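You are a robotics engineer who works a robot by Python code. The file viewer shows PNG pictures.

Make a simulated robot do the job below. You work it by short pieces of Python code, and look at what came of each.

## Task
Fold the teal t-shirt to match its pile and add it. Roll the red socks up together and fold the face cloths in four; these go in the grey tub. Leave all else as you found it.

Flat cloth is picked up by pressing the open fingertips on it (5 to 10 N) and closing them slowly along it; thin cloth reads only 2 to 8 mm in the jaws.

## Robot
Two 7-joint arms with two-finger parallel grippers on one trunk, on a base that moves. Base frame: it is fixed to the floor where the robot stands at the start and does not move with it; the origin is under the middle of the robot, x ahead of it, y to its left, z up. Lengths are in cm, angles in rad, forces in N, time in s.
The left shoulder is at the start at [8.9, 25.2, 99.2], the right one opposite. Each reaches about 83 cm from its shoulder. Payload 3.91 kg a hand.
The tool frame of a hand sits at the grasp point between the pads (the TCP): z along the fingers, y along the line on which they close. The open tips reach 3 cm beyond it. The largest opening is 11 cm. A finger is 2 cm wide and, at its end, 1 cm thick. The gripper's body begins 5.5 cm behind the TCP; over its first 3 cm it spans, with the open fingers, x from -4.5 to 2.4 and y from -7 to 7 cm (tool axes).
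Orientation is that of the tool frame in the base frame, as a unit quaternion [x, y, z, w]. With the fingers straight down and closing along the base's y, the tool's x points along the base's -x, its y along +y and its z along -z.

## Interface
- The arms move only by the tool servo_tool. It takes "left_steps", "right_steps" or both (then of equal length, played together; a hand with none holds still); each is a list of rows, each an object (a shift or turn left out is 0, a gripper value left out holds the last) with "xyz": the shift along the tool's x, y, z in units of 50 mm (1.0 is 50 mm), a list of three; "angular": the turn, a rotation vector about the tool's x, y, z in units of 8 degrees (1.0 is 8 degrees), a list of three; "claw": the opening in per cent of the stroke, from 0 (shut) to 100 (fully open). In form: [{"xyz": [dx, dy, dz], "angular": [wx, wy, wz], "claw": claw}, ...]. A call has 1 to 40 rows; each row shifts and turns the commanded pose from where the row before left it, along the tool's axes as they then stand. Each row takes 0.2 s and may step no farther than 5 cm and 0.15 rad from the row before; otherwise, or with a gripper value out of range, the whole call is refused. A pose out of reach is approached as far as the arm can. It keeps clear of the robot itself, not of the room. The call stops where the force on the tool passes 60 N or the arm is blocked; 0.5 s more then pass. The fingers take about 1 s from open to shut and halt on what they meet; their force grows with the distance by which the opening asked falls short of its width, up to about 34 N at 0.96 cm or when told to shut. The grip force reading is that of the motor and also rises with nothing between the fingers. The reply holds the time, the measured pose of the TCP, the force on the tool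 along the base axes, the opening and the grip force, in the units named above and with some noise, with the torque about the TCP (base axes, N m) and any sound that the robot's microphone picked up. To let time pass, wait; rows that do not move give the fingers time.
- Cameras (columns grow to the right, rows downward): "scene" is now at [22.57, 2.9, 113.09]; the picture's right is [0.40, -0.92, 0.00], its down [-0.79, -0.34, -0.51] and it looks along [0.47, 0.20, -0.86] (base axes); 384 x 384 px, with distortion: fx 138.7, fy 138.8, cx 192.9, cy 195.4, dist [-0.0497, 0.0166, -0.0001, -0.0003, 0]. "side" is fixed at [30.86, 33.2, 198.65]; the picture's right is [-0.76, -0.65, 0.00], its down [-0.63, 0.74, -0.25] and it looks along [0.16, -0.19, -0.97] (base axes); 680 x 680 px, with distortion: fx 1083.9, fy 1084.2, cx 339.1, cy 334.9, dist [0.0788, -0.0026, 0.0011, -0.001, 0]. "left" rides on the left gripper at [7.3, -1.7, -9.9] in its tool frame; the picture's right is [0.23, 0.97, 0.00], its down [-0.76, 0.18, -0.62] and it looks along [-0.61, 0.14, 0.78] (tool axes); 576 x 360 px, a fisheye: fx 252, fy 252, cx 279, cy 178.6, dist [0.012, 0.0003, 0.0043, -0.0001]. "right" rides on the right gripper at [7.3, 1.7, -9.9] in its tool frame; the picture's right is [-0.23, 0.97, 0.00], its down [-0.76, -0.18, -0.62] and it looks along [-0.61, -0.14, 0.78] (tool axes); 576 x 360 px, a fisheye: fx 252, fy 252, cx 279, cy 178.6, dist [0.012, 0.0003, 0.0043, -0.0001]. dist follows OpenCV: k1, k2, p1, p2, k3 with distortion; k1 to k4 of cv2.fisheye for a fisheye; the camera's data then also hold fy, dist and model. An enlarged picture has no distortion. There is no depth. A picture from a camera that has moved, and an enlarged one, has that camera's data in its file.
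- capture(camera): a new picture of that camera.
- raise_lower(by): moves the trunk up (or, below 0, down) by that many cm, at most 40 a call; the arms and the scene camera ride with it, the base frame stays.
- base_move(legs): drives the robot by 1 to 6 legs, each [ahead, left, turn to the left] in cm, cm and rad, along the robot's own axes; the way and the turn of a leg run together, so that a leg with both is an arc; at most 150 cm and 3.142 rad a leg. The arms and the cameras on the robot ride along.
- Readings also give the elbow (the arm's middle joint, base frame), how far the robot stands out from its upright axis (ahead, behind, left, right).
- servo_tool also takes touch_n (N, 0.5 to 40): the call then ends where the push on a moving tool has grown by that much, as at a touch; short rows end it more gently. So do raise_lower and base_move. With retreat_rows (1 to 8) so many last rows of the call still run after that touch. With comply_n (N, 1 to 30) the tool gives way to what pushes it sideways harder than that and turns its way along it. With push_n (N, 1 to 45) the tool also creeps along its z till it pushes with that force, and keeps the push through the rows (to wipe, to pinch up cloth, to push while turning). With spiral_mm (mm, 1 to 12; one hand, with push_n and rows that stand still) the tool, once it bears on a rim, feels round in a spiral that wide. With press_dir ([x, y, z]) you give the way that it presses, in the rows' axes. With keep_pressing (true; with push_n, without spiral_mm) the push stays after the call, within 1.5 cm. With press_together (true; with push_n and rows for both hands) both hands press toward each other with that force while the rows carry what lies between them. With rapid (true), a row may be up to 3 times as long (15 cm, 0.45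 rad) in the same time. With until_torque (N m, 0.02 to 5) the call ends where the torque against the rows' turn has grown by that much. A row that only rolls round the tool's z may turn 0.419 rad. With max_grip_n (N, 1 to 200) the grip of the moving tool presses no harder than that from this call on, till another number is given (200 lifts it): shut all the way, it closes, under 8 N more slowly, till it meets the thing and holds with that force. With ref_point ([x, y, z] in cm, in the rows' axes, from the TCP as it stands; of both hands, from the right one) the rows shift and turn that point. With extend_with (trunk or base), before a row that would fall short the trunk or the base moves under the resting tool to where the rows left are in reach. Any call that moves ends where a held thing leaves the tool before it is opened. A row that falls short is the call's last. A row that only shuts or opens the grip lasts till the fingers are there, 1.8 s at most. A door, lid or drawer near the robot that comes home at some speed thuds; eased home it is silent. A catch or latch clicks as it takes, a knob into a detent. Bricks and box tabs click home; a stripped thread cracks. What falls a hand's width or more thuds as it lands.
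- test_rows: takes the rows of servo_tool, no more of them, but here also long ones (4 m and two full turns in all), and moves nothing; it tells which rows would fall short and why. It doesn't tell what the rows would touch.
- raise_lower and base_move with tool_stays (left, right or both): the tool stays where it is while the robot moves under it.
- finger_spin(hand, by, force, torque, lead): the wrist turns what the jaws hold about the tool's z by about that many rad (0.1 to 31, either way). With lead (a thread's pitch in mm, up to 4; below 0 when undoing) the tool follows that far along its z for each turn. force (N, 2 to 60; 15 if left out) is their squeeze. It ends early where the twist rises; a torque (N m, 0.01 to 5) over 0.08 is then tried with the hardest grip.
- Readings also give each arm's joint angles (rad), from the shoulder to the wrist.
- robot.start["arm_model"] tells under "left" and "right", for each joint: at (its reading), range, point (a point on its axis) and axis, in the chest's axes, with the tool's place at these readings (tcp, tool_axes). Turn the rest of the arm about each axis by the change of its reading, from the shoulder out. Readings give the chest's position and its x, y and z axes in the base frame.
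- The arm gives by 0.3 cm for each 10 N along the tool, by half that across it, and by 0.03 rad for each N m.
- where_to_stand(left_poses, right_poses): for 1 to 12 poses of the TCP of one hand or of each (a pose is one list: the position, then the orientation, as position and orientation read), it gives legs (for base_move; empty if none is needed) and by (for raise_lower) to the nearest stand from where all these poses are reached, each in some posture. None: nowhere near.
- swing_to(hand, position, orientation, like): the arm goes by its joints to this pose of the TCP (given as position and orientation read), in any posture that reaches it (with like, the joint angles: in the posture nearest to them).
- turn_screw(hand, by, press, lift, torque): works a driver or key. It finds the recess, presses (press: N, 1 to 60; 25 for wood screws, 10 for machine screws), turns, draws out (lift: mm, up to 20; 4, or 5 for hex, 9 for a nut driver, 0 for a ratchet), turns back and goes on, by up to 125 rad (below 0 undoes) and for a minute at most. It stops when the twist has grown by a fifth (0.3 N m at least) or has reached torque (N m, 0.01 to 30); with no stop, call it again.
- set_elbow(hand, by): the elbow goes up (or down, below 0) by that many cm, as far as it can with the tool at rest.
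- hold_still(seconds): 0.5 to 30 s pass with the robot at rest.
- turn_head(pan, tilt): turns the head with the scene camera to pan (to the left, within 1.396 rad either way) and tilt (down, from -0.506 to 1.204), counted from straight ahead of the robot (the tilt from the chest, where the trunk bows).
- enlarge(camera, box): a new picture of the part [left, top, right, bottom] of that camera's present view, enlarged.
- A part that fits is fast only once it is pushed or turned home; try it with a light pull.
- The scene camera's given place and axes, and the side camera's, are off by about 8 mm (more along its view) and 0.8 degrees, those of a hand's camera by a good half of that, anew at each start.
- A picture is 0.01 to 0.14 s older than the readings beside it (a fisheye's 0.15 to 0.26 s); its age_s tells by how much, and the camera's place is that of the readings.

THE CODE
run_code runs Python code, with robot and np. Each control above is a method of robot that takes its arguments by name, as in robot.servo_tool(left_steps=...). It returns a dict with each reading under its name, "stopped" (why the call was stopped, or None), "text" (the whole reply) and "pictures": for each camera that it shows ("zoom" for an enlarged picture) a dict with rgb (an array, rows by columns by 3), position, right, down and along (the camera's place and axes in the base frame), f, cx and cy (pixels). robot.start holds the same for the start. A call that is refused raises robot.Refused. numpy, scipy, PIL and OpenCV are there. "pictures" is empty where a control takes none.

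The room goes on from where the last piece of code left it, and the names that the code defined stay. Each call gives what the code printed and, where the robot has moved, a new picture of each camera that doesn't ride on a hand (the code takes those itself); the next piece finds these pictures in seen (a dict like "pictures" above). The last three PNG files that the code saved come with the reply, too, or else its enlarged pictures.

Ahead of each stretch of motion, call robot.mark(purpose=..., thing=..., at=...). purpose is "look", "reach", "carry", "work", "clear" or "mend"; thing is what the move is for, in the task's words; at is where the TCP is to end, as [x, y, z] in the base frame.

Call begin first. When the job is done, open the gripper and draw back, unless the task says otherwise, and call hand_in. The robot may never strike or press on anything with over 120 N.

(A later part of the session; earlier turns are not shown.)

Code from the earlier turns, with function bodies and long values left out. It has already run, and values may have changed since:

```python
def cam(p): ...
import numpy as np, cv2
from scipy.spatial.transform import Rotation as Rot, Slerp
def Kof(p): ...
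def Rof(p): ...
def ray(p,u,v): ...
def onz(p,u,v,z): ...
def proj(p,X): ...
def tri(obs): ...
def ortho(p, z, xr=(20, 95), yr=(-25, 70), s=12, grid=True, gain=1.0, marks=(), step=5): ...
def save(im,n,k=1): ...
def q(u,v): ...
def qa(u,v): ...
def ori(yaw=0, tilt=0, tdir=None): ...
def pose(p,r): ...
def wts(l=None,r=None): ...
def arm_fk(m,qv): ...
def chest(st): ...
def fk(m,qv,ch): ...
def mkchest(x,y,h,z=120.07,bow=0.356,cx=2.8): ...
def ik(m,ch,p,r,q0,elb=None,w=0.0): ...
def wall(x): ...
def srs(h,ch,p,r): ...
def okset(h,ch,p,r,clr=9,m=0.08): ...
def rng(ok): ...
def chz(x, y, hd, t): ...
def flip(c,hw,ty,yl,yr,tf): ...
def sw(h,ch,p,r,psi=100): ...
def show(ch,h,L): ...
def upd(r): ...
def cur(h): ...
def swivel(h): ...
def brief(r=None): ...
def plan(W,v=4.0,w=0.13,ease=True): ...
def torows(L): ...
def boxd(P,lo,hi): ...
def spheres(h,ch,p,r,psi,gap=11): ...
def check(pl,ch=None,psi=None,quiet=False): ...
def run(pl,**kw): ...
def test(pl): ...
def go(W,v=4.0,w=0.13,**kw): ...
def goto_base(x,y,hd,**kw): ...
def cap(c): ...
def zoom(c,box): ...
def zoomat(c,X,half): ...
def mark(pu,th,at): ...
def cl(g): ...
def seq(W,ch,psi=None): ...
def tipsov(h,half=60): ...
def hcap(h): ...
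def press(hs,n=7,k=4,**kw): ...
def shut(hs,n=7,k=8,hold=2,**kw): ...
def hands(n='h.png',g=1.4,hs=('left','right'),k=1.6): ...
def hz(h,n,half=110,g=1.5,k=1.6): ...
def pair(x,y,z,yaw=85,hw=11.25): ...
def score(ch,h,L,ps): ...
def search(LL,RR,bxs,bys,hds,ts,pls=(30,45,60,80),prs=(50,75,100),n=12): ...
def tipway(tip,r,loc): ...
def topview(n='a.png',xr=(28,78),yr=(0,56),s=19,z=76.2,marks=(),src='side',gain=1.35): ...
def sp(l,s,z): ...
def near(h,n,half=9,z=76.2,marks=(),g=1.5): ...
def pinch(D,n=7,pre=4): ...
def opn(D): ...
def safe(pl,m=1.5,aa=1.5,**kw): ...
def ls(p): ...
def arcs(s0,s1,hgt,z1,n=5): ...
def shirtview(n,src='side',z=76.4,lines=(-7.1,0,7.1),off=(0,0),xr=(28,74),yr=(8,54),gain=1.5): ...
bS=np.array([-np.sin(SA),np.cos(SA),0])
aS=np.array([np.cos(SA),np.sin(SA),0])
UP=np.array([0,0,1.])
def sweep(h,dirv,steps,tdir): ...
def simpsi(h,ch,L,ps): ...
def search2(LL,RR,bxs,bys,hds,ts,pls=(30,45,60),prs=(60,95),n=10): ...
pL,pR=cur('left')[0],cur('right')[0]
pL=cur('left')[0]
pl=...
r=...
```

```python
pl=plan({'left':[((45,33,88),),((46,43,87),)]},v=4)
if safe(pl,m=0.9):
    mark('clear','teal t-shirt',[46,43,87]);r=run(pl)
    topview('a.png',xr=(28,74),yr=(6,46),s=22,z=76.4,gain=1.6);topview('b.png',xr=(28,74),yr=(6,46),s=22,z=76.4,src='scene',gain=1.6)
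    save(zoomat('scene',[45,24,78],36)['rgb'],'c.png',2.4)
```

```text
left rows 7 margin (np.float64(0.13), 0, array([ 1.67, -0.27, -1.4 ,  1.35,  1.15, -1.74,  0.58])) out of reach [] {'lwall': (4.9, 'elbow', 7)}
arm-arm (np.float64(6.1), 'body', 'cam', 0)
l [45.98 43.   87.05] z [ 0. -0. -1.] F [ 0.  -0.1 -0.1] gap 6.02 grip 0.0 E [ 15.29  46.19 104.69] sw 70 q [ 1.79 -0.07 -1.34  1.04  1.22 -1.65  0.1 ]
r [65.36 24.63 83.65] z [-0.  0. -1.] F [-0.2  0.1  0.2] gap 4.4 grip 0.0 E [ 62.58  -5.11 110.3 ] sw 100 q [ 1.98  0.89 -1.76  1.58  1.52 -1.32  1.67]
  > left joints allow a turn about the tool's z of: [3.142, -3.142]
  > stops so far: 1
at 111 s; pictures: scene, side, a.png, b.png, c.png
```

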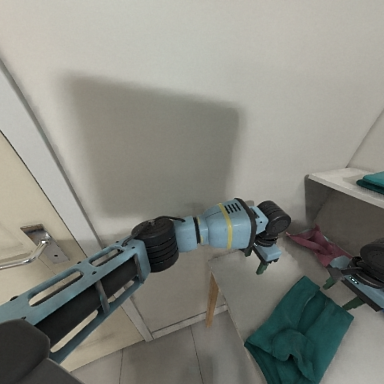

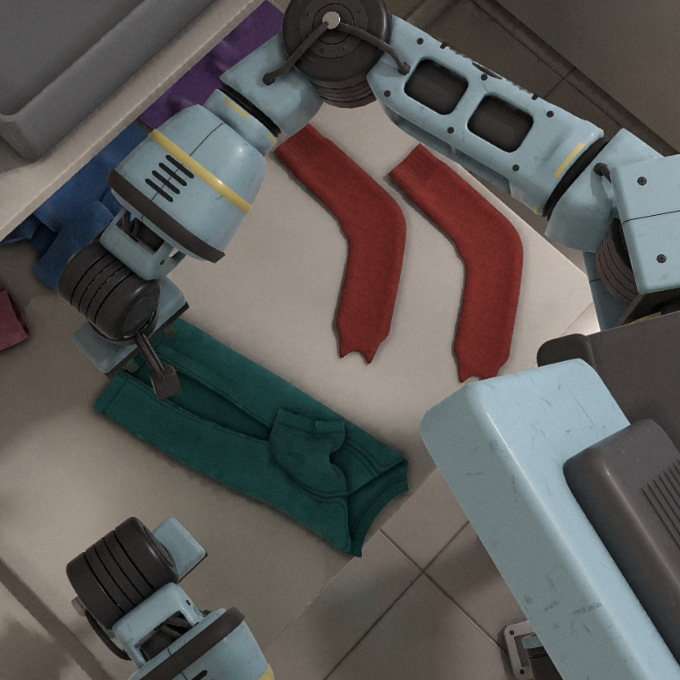

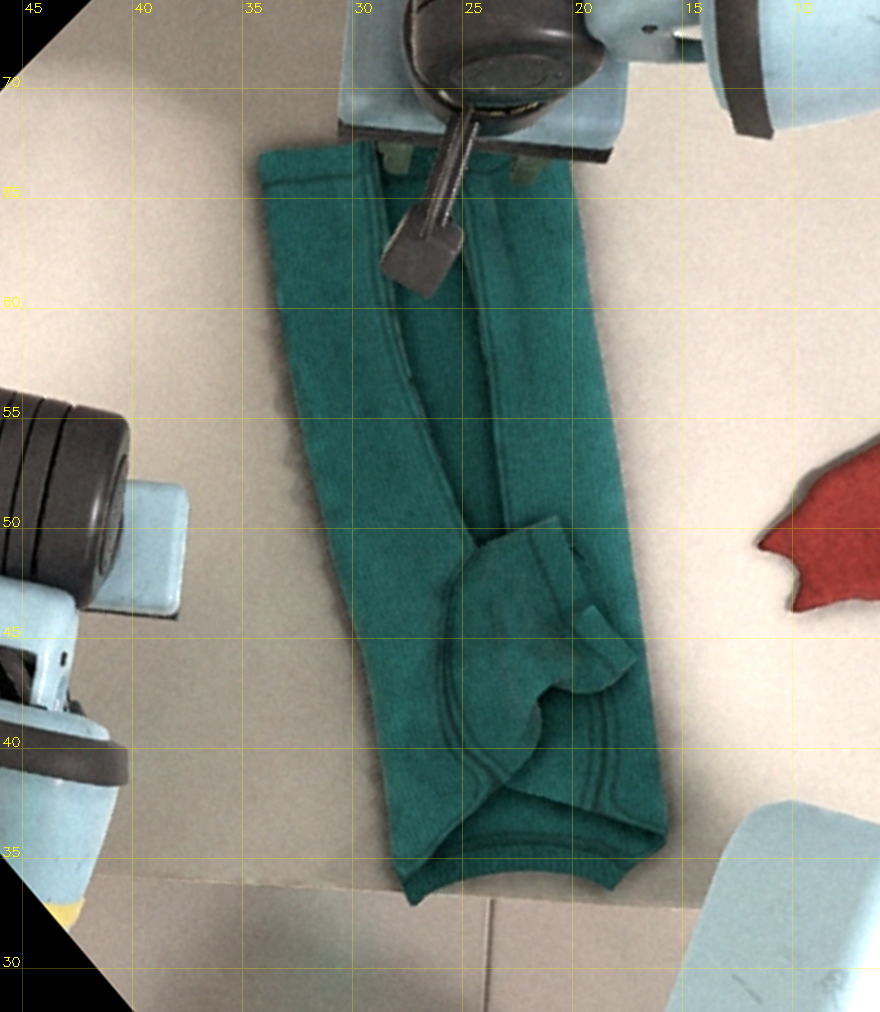

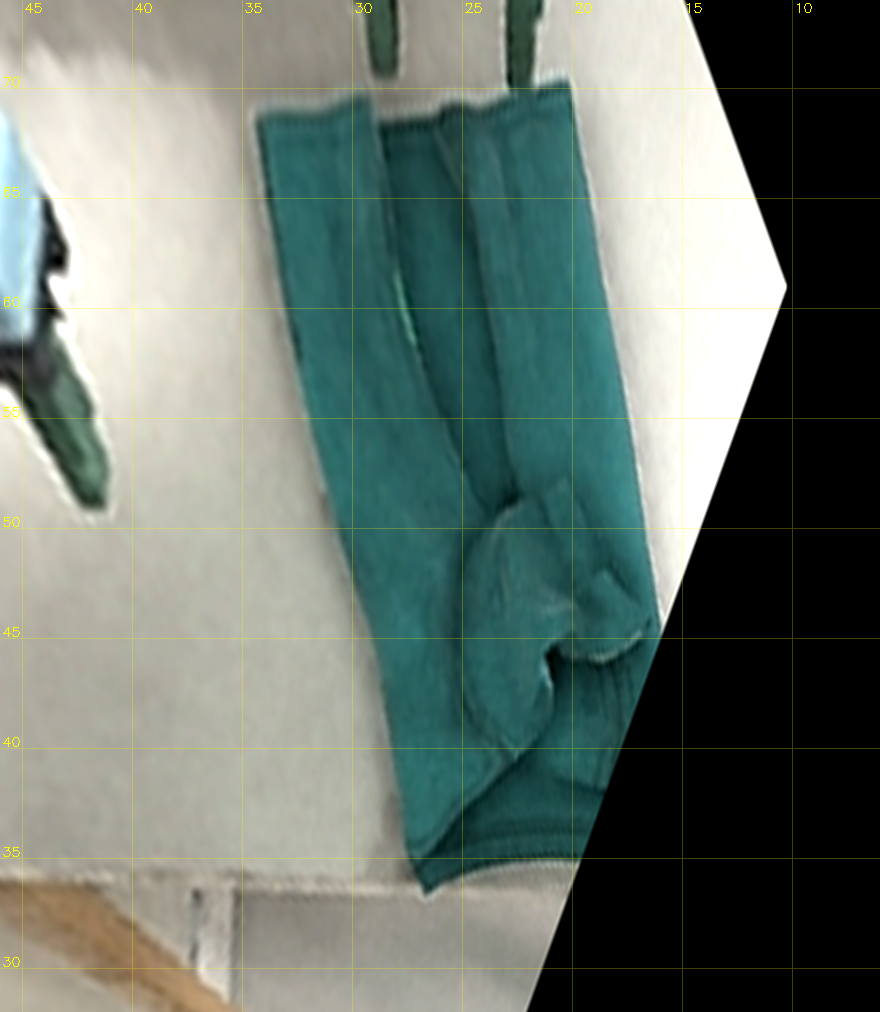

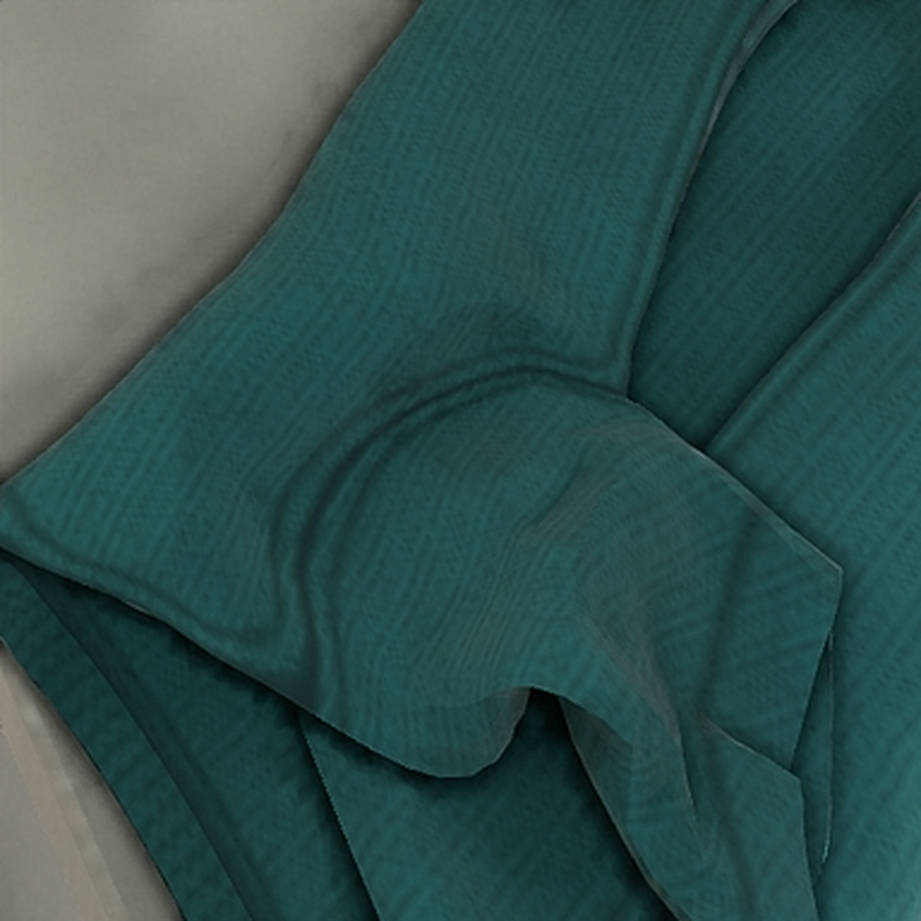

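```python
SO=np.array([33.0,22.0]);SA=np.radians(8.0)
bS=np.array([-np.sin(SA),np.cos(SA),0]);aS=np.array([np.cos(SA),np.sin(SA),0])
oL=ori(-82,6,-82);oR=ori(98,6,98)
def two(l,z,tf=0):
    Rf=Rot.from_rotvec(-bS*np.radians(tf))
    out=[]
    for s,o in((4.9,oL),(-4.9,oR)):
        r_=Rf*o;out.append((tipway(sp(l,s,z-3),r_,[0,0,3]),r_))
    return out
far=[(32.3,83),(32.3,79.3),(29,85),(23,89)];nearp=[(23,89),(17,90),(10,86.5),(5.4,81.5),(1,81.5)]
search2([two(*a)[0] for a in far],[two(*a)[1] for a in far],(4,6,8,10),(-4,-2,0,2,4),(5,10,15,20,25),(10,14),pls=(70,),prs=(100,),n=6)
print()
search2([two(*a)[0] for a in nearp],[two(*a)[1] for a in nearp],(2,4,6,8),(-6,-4,-2,0,2),(20,25,30,35,40),(10,14),pls=(70,),prs=(100,),n=6)
print()
search2([two(*a)[0] for a in far+nearp],[two(*a)[1] for a in far+nearp],(2,4,6,8),(-6,-4,-2,0,2),(5,10,15,20,25,30),(6,10,14),pls=(70,),prs=(100,),n=6)
```

```text
3.2 6 0 20 14 ((3.4), (0.13), [70, 70, 70, 70]) ((6.7), (0.14), [100, 100, 100, 100])
2.6 4 2 20 10 ((2.6), (0.11), [70, 70, 70, 70]) ((6.7), (0.34), [100, 100, 100, 100])
2.4 6 0 20 10 ((2.4), (0.29), [70, 70, 70, 70]) ((6.1), (0.36), [100, 100, 100, 100])
2.2 6 2 20 14 ((2.2), (0.17), [70, 70, 70, 70]) ((6.1), (0.32), [100, 100, 100, 100])
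1.8 4 0 20 10 ((3.8), (0.07), [70, 70, 70, 70]) ((7.2), (0.16), [100, 100, 100, 100])
1.8 6 4 25 10 ((1.8), (0.08), [70, 70, 70, 70]) ((4.4), (0.69), [100, 100, 100, 100])

5.6 4 -6 35 14 ((5.6), (0.29), [70, 70, 70, 70, 70]) ((9.6), (0.61), [100, 100, 100, 100, 100])
5.0 2 -6 30 14 ((5.0), (0.33), [70, 70, 70, 70, 70]) ((11.3), (0.56), [100, 100, 100, 100, 100])
4.4 4 -6 30 14 ((4.4), (0.34), [70, 70, 70, 70, 70]) ((10.4), (0.53), [100, 100, 100, 100, 100])
4.3 4 -6 35 10 ((4.3), (0.29), [70, 70, 70, 70, 70]) ((8.8), (0.54), [100, 100, 100, 100, 100])
4.1 4 -4 35 14 ((4.1), (0.33), [70, 70, 70, 70, 70]) ((9.3), (0.53), [100, 100, 100, 100, 100])
4.0 2 -6 35 10 ((5.0), (0.16), [70, 70, 70, 70, 70]) ((10.0), (0.56), [100, 100, 100, 100, 100])

-2.5 6 0 20 14 ((-2.5), (0.13), [70, 70, 70, 70, 70, 70, 70, 70, 70]) ((6.7), (0.14), [100, 100, 100, 100, 100, 100, 100, 100, 100])
-2.7 6 0 25 10 ((-2.7), (-0.01), [70, 70, 70, 70, 70, 70, 70, 70, 70]) ((4.9), (0.45), [100, 100, 100, 100, 100, 100, 100, 100, 100])
-2.9 4 0 20 10 ((-2.9), (0.07), [70, 70, 70, 70, 70, 70, 70, 70, 70]) ((7.2), (0.16), [100, 100, 100, 100, 100, 100, 100, 100, 100])
-3.2 4 -2 20 6 ((-3.2), (0.2), [70, 70, 70, 70, 70, 75, 75, 75, 75]) ((7.4), (0.17), [100, 100, 100, 100, 100, 100, 100, 100, 100])
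-3.4 6 0 20 10 ((-3.4), (0.18), [70, 70, 70, 70, 70, 70, 70, 70, 70]) ((6.1), (0.36), [100, 100, 100, 100, 100, 100, 100, 100, 100])
-3.8 6 2 20 14 ((-3.8), (0.17), [70, 70, 70, 70, 70, 70, 70, 70, 70]) ((6.1), (0.32), [100, 100, 100, 100, 100, 100, 100, 100, 100])
at 111 s; pictures: none, as the robot has not moved
```

```python
oL=ori(-82,4,-82);oR=ori(98,8,98)
pl=plan({'left':[((49.5,30,88),oL,cl(3.4))],'right':[((61,15,86),oR,cl(3.4))]},v=4)
ok=safe(pl,m=0.9,aa=1)
for f in (0,.33,.66,1):
    ch=chz(5.7+.3*f,3.5-3*f,50-30*f,14);print(simpsi('left',ch,[pl['left'][-1][:2]],70),simpsi('right',ch,[pl['right'][-1][:2]],100))
if ok:
    mark('reach','teal t-shirt',two(32.3,83)[0][0]);r=run(pl)
    r=goto_base(6.2,0.7,20,tool_stays='both')
    a,b=two(32.3,83)
    pl=plan({'left':[((58,33,86),),a],'right':[((63,17,85),),b]},v=3)
    if safe(pl,m=0.9,aa=1):
        r=run(pl);near('left','a.png',z=76.5);near('right','b.png',z=76.5)
```

```text
left rows 15 margin (np.float64(0.1), 15, array([ 1.8 , -0.3 , -1.38,  0.99,  1.28, -1.62, -1.05])) out of reach [] {'lwall': (4.3, 'elbow', 0)}
right rows 15 margin (np.float64(0.46), 15, array([ 2.14,  1.26, -1.92,  2.05,  1.48, -1.18, -0.05])) out of reach [] {'shelf': (1.9, 'fore', 0), 'tub': (5.2, 'elbow', 6)}
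arm-arm (np.float64(8.9), 'body', 'body', 15)
left hand would fall short: row 15 (row 15: the arm would meet the robot's body; short by 0.3 cm and 0.035 rad; no clear posture reaches the last pose from here; it does with the base 10.0 cm ahead and 0.0 to the left; it does with the tool turned by [0.209, -0.157, 0.017] rad about the base axes; with extend_with the robot looks for a place from which the rows are in reach)
NOT SAFE
(np.float64(12.1), np.float64(0.04), [120]) (np.float64(3.5), np.float64(0.5), [100])
(np.float64(6.7), np.float64(0.37), [70]) (np.float64(4.6), np.float64(0.68), [100])
(np.float64(3.3), np.float64(0.34), [70]) (np.float64(5.6), np.float64(0.75), [100])
(np.float64(0.7), np.float64(0.31), [70]) (np.float64(7.1), np.float64(0.7), [100])
at 111 s; pictures: scene, side
```

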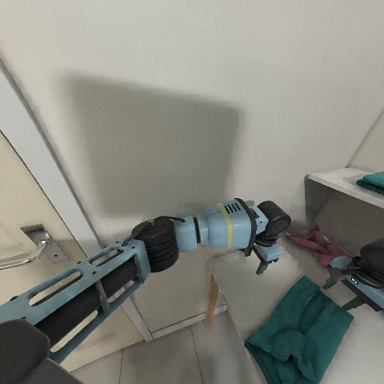

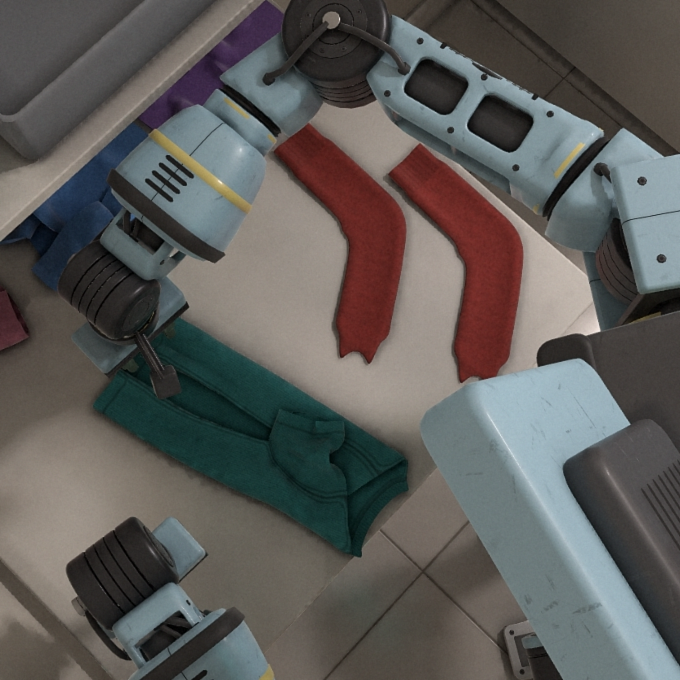

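```python
pl=plan({'right':[((61,13,86),oR,cl(3.4))]},v=4)
if safe(pl,m=0.9,aa=1):
    mark('reach','teal t-shirt',two(32.3,83)[1][0]);r=run(pl)
    r=goto_base(5.9,2.4,38,tool_stays='right')
    s_=simpsi('left',chz(6.2,0.7,20,14),[cur('left')],swivel('left'));print(s_)
    if s_[0]>1.2:
        r=goto_base(6.2,0.7,20,tool_stays='both')
        a,b=two(32.3,83)
        pl=plan({'left':[((59,34,86),ori(-55,3,-82),cl(4)),(*a,cl(3.4))],'right':[((63,16,85),),b]},v=3)
        if safe(pl,m=0.9,aa=1):
            r=run(pl);near('left','a.png',z=76.5);near('right','b.png',z=76.5)
```

```text
right rows 15 margin (np.float64(0.43), 15, array([ 2.17,  1.33, -1.95,  2.09,  1.47, -1.18, -0.07])) out of reach [] {'shelf': (1.9, 'fore', 0), 'tub': (5.2, 'elbow', 5)}
arm-arm (np.float64(10.0), 'body', 'cam', 0)
l [45.96 42.98 87.02] z [ 0.  0. -1.] F [ 0.1  0.2 -0.2] gap 6.02 grip 0.0 E [ 15.3   46.2  104.81] sw 70 q [ 1.79 -0.07 -1.34  1.04  1.22 -1.64  0.1 ]
r [60.91 12.99 85.96] z [-0.01  0.14 -0.99] F [-0.1  0.5 -0.2] gap 3.51 grip 0.1 E [ 60.4  -19.69 111.7 ] sw 100 q [ 2.02  1.34 -1.79  2.09  1.44 -1.22 -0.07]
  > right joints allow a turn about the tool's z of: [2.967, -2.793]
  > stops so far: 1
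l [53.6  32.34 87.02] z [ 0.  0. -1.] F [-0.1  0.2  0. ] gap 6.02 grip 0.0 E [ 24.31  42.01 104.72] sw 70 q [ 1.79 -0.07 -1.34  1.04  1.22 -1.65  0.1 ]
r [60.96 12.85 85.98] z [-0.01  0.13 -0.99] F [ 0.   0.1 -0.1] gap 3.51 grip 0.0 E [ 59.39 -19.68 111.5 ] sw 100 q [ 2.04  0.94 -1.78  1.88  1.5  -1.23 -0.1 ]
  > stops so far: 1
base [5.79, 2.72, 0.656]
(np.float64(2.3), np.float64(0.3), [70])
l [53.44 32.59 87.07] z [-0. -0. -1.] F [ 0.   0.2 -0.1] gap 6.02 grip 0.2 E [ 27.09  48.31 102.89] sw 70 q [ 1.7   0.46 -1.25  1.52  1.25 -1.71  0.32]
r [60.89 13.27 86.03] z [-0.01  0.13 -0.99] F [-0.1  0.  -0.1] gap 3.51 grip 0.0 E [ 54.72 -18.89 110.59] sw 95 q [ 2.    0.39 -1.74  1.48  1.57 -1.26 -0.26]
  > stops so far: 1
base [6.18, 0.25, 0.358]
left rows 10 margin (np.float64(0.28), 0, array([ 1.69,  0.46, -1.22,  1.52,  1.23, -1.72,  0.32])) out of reach [] {'shelf': (5.2, 'wrist', 10), 'lwall': (1.7, 'elbow', 0)}
right rows 10 margin (np.float64(0.45), 10, array([ 1.92,  0.05, -1.72,  0.87,  1.64, -1.25, -0.55])) out of reach [] {'shelf': (3.1, 'wrist', 10)}
arm-arm (np.float64(2.4), 'wrist', 'wrist', 10)
l [64.28 31.64 82.97] z [ 0.01 -0.07 -1.  ] F [-0.1  0.2  0. ] gap 3.32 grip 0.0 E [ 33.79  38.41 104.18] sw 70 q [ 1.78  0.11 -1.3   0.76  1.28 -1.5  -1.17]
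r [65.71 21.24 82.91] z [-0.02  0.14 -0.99] F [-0.2  0.1  0. ] gap 3.51 grip 0.1 E [ 52.01  -8.19 107.39] sw 90 q [ 1.91  0.06 -1.68  0.88  1.6  -1.27 -0.55]
  > left joints allow a turn about the tool's z of: [1.745, -4.189]
  > right joints allow a turn about the tool's z of: [2.618, -2.443]
  > stops so far: 1
at 122 s; pictures: scene, side, a.png, b.png
```

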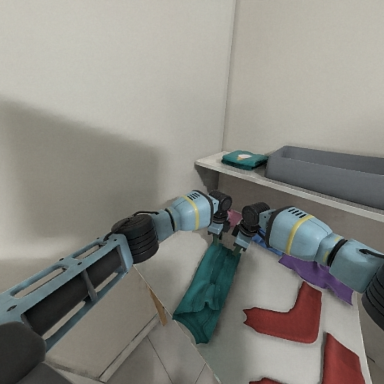

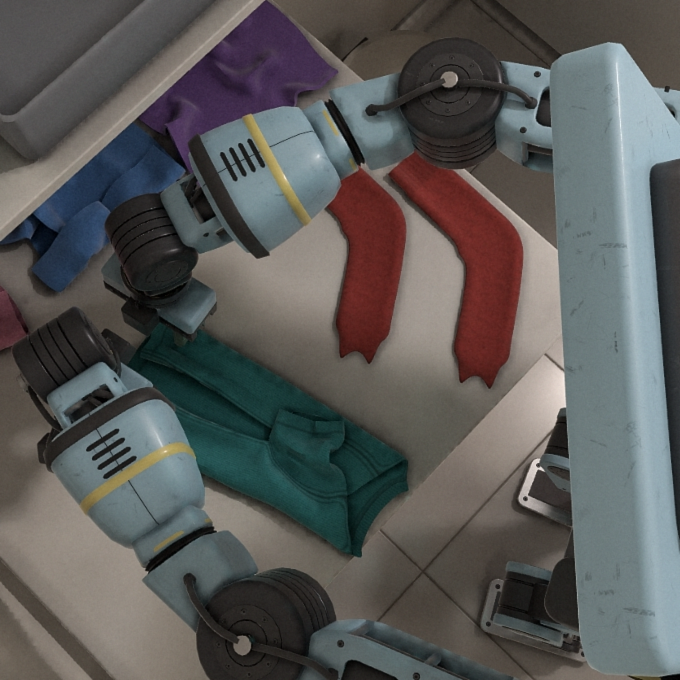

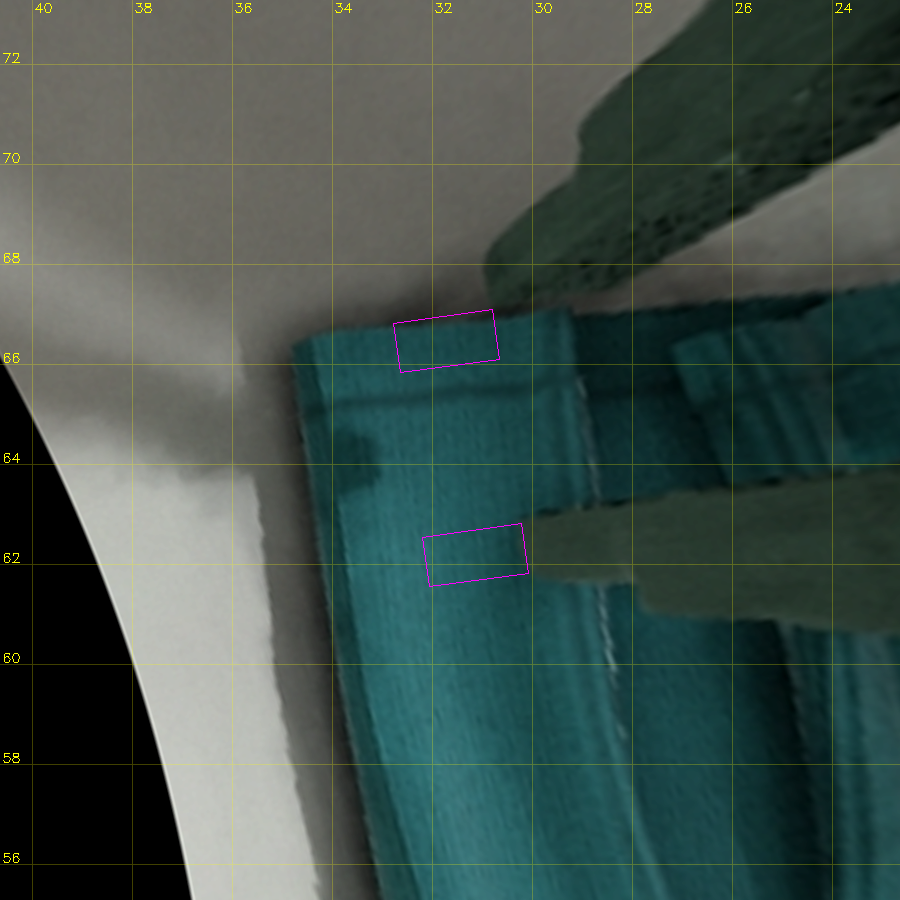

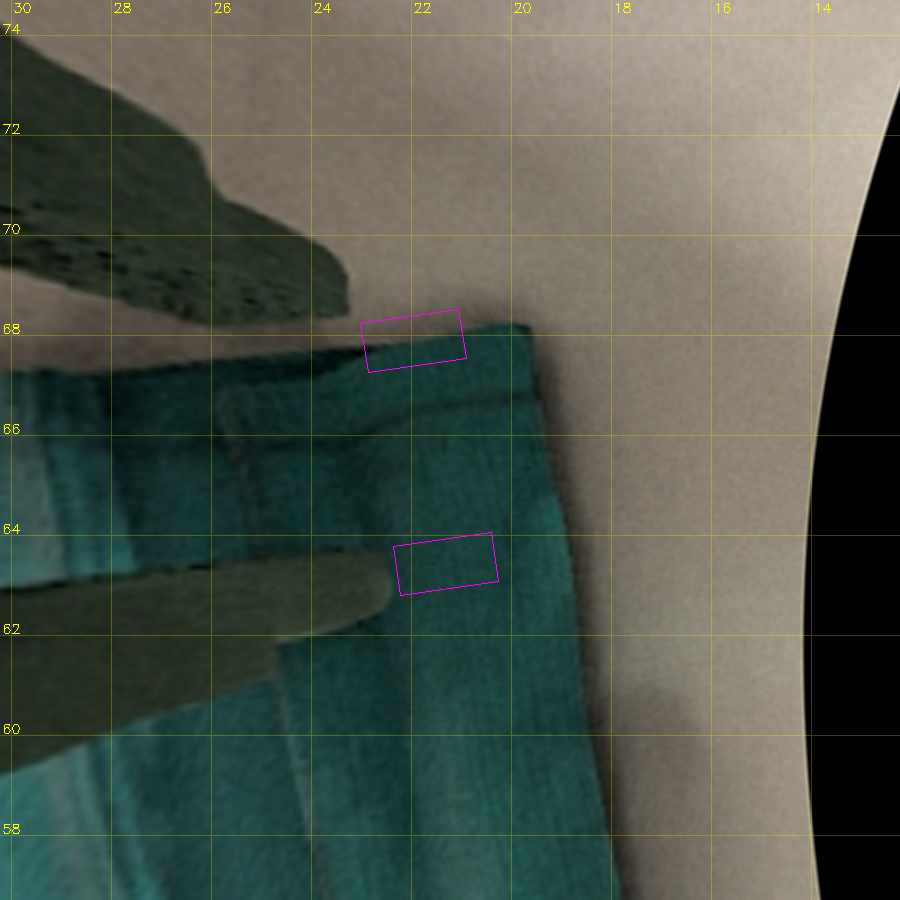

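```python
pL,pR=cur('left')[0],cur('right')[0]
tl=np.array([pL[0]+.3,pL[1]+.05,79.8]);tr=np.array([pR[0]-.05,pR[1]+.2,79.8])
mark('reach','teal t-shirt',tl)
r=go({'left':[(tl,)],'right':[(tr,)]},v=1.8)
mark('work','teal t-shirt',tl-1.4*aS)
r=pinch({'left':-1,'right':1},n=8)
hz('left','a.png',g=2);hz('right','b.png',g=2)
```

```text
l [64.5  31.68 79.76] z [ 0.01 -0.07 -1.  ] F [ 0.1 -0.1  0.1] gap 3.32 grip 0.0 E [ 34.    36.92 103.  ] sw 70 q [ 1.74  0.06 -1.31  0.66  1.26 -1.44 -1.22]
r [65.66 21.5  79.78] z [-0.02  0.14 -0.99] F [-0.3  0.   0.3] gap 3.4 grip 0.1 E [ 51.21  -7.32 105.62] sw 90 q [ 1.85  0.02 -1.68  0.8   1.58 -1.23 -0.58]
  > left joints allow a turn about the tool's z of: [1.745, -2.618]
  > right joints allow a turn about the tool's z of: [2.618, -2.269]
  > stops so far: 1
l [63.33 31.38 79.17] z [ 0.01 -0.07 -1.  ] F [1.1 0.  9.1] gap 0.22 grip 32.3 E [ 33.09  38.5  102.1 ] sw 70 q [ 1.71  0.12 -1.31  0.78  1.24 -1.45 -1.16]
r [64.33 21.44 79.39] z [-0.02  0.14 -0.99] F [1.7 0.9 6.9] gap 0.59 grip 6.1 E [ 51.41  -8.09 105.28] sw 90 q [ 1.84  0.05 -1.68  0.88  1.56 -1.22 -0.52]
  > left joints allow a turn about the tool's z of: [1.745, -4.189]
  > right joints allow a turn about the tool's z of: [2.443, -2.443]
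  > stops so far: 1
at 126 s; pictures: scene, side, a.png, b.png
```

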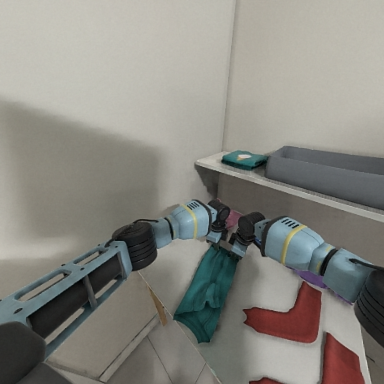

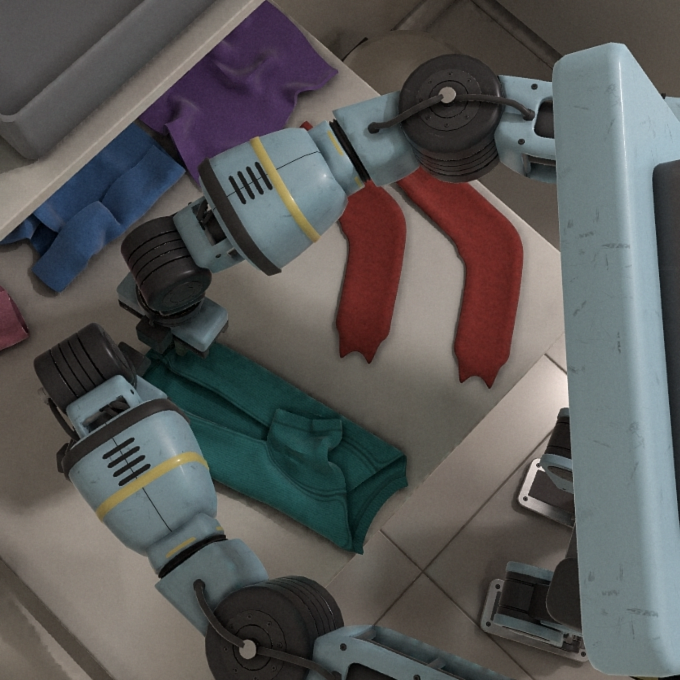

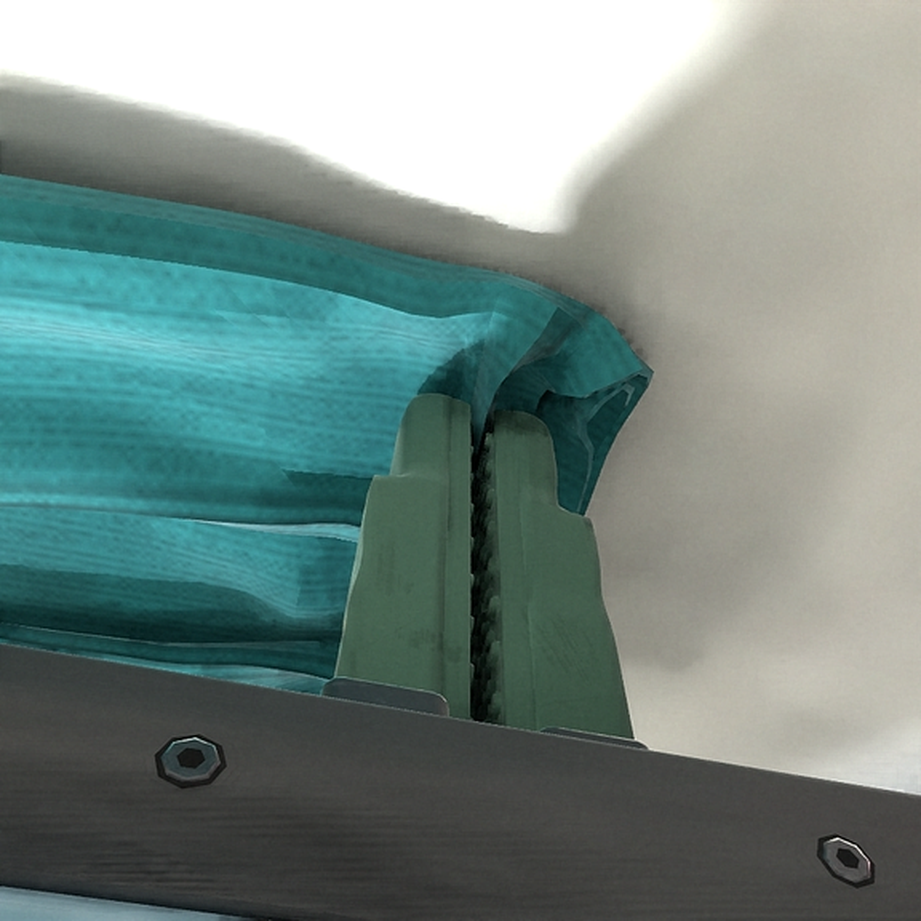

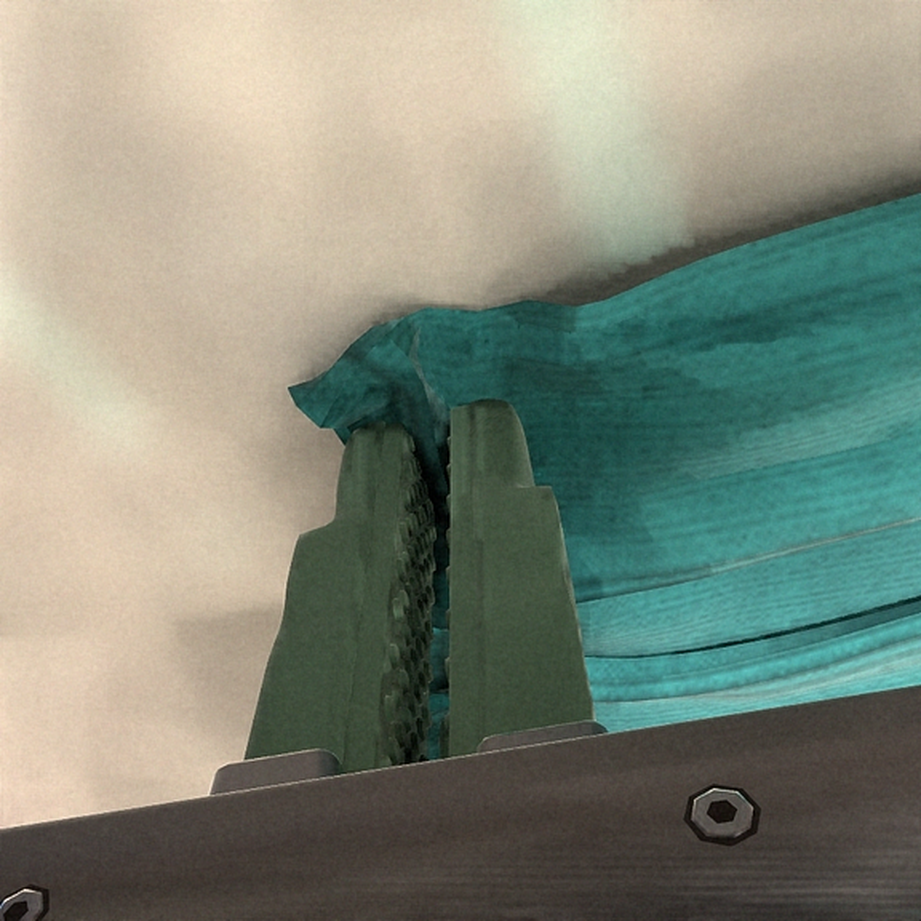

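```python
(pL,RL),(pR,RR)=cur('left'),cur('right');l0=(ls(pL)[0]+ls(pR)[0])/2;print(ls(pL),ls(pR))
def rel(l,z): return [(np.array([*(p+aS*(l-l0))[:2],z]),) for p in(pL,pR)]
A=[rel(30.3,82),rel(27.5,86),rel(22,90)]
pl=plan({'left':[a[0] for a in A],'right':[a[1] for a in A]},v=2.2)
if safe(pl,m=0.9,aa=1):
    mark('work','teal t-shirt',rel(5.4,82)[0][0]);r=run(pl)
    hands('a.png',g=1.8);save(zoomat('scene',[50,26,80],40)['rgb'],'c.png',2.4)
```

```text
(np.float64(31.340274211937242), np.float64(5.067594332677144)) (np.float64(30.947161657135762), np.float64(-4.914843371574128))
left rows 8 margin (np.float64(0.3), 8, array([ 1.74,  0.43, -1.22,  1.51,  1.32, -1.71, -0.78])) out of reach [] {'lwall': (2.3, 'elbow', 8)}
right rows 8 margin (np.float64(0.45), 0, array([ 1.83,  0.05, -1.66,  0.88,  1.53, -1.23, -0.52])) out of reach [] {'shelf': (5.3, 'wrist', 3)}
arm-arm (np.float64(2.0), 'wrist', 'wrist', 0)
l [54.18 30.08 89.52] z [ 0.01 -0.07 -1.  ] F [ 0.   0.2 -0.1] gap 0.22 grip 31.6 E [ 28.12  47.6  104.02] sw 70 q [ 1.74  0.43 -1.24  1.51  1.32 -1.7  -0.78]
r [55.27 20.12 89.6 ] z [-0.02  0.14 -0.99] F [ 0.1  0.3 -0.1] gap 0.54 grip 3.5 E [ 53.89 -13.22 111.1 ] sw 90 q [ 2.01  0.22 -1.64  1.47  1.55 -1.35 -0.1 ]
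  > left joints allow a turn about the tool's z of: [2.269, -3.84]
  > right joints allow a turn about the tool's z of: [2.443, -2.793]
  > stops so far: 1
at 128 s; pictures: scene, side, a.png, c.png
```

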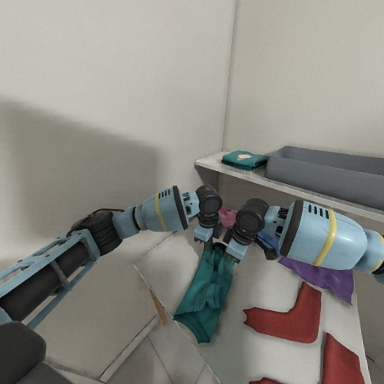

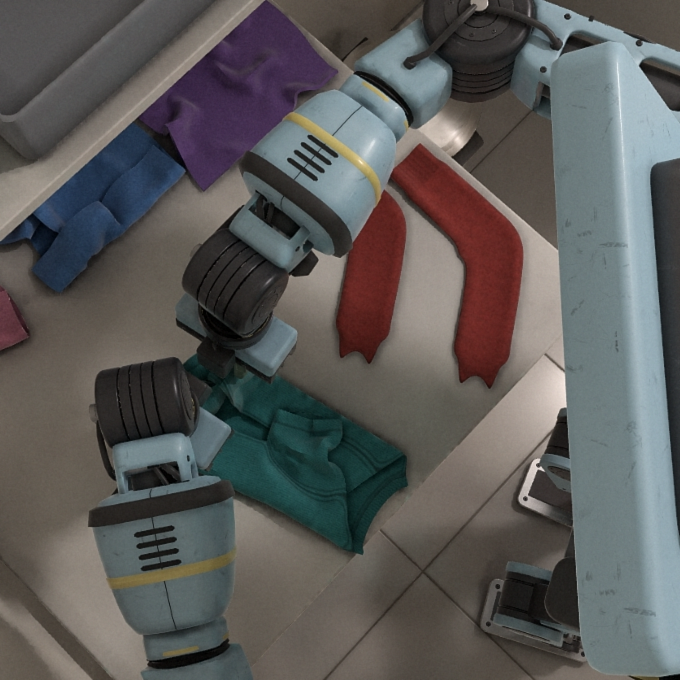

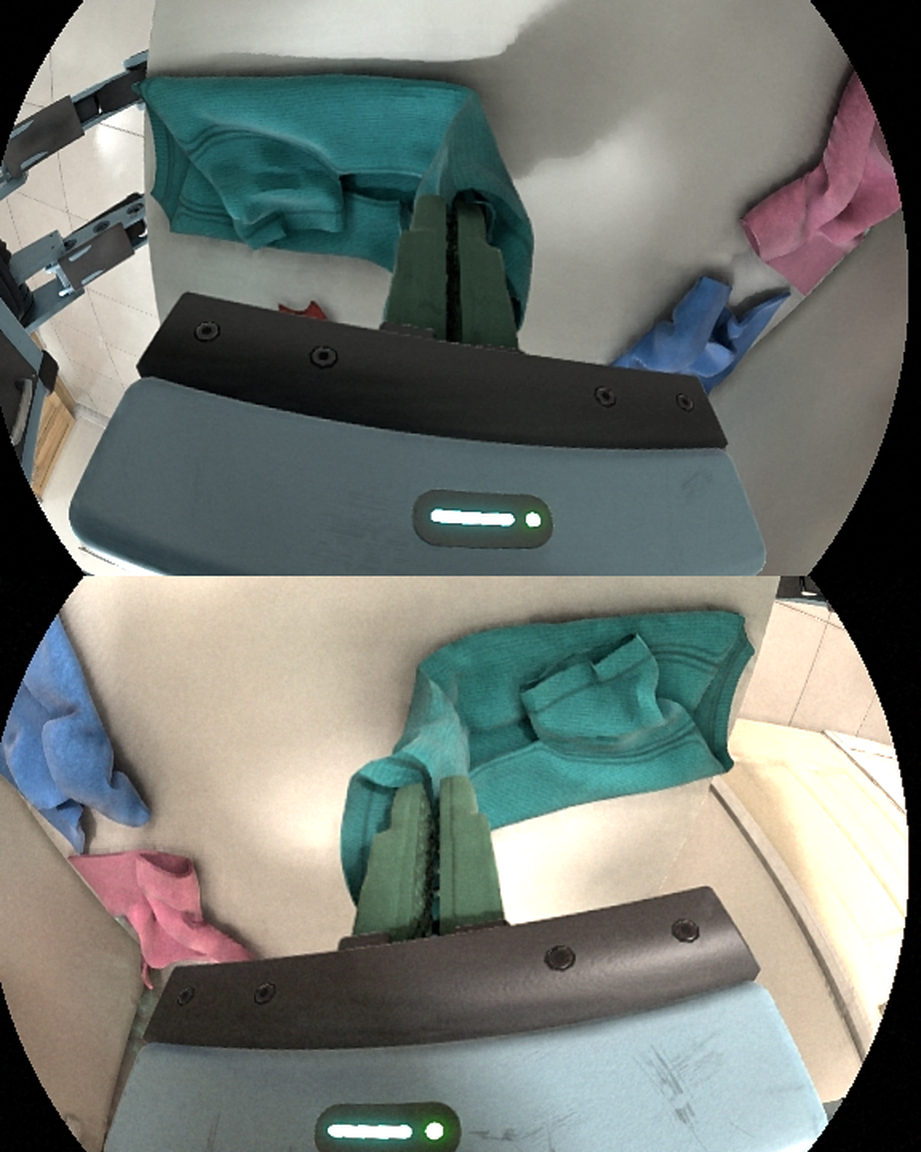

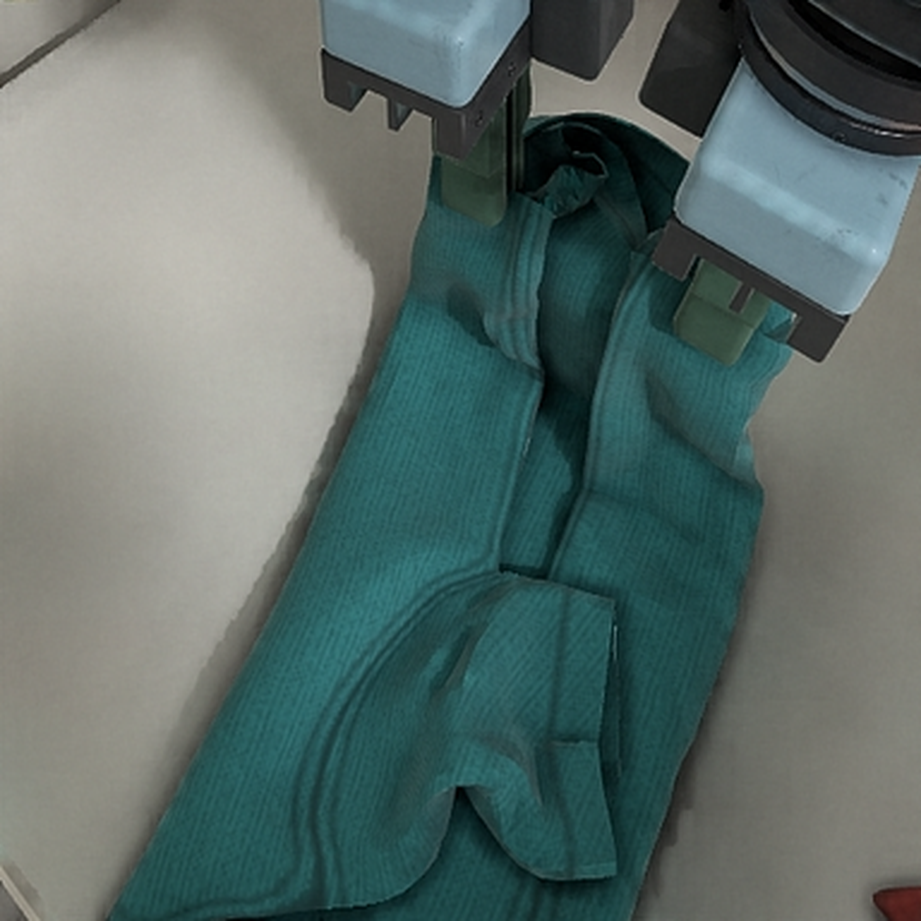

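```python
r=goto_base(4,-4,31,tool_stays='both')
A=[rel(17,91),rel(11,88),rel(7,84.5),rel(5.2,82)]
pl=plan({'left':[a[0] for a in A],'right':[a[1] for a in A]},v=2.2)
if not r['stopped'] and safe(pl,m=0.9,aa=1):
    r=run(pl)
    hands('a.png',g=1.8);save(zoomat('scene',[42,24,78],40)['rgb'],'c.png',2.4)
```

```text
l [54.03 30.34 89.61] z [ 0.01 -0.06 -1.  ] F [-0.2  0.2 -0.1] gap 0.22 grip 31.9 E [ 24.01  39.31 105.82] sw 70 q [ 1.82  0.12 -1.27  1.07  1.29 -1.66 -1.07]
r [55.01 20.38 89.65] z [-0.02  0.14 -0.99] F [-0.1  0.4 -0.1] gap 0.54 grip 3.8 E [ 55.08 -12.89 111.31] sw 95 q [ 2.02  0.37 -1.65  1.48  1.56 -1.34 -0.06]
  > stops so far: 1
base [3.95, -3.61, 0.541]
left rows 11 margin (np.float64(0.28), 4, array([ 1.77,  0.3 , -1.25,  1.48,  1.32, -1.73, -0.86])) out of reach [] {'lwall': (3.6, 'elbow', 10)}
right rows 11 margin (np.float64(0.61), 10, array([ 1.96,  0.3 , -1.8 ,  1.9 ,  1.33, -1.23,  0.48])) out of reach [] {}
arm-arm (np.float64(1.8), 'wrist', 'wrist', 2)
l [37.61 27.7  81.91] z [ 0.01 -0.06 -1.  ] F [0.3 0.  0. ] gap 0.22 grip 32.6 E [12.71 47.2  98.8 ] sw 70 q [ 1.56  0.52 -1.33  1.87  1.19 -1.63 -0.69]
r [38.63 17.81 81.93] z [-0.02  0.14 -0.99] F [0.2 0.  0.1] gap 0.54 grip 3.6 E [ 54.1  -10.98 107.1 ] sw 90 q [ 1.9   0.3  -1.77  1.9   1.28 -1.26  0.49]
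  > left joints allow a turn about the tool's z of: [2.269, -3.84]
  > right joints allow a turn about the tool's z of: [2.443, -2.967]
  > stops so far: 1
at 133 s; pictures: scene, side, a.png, c.png
```

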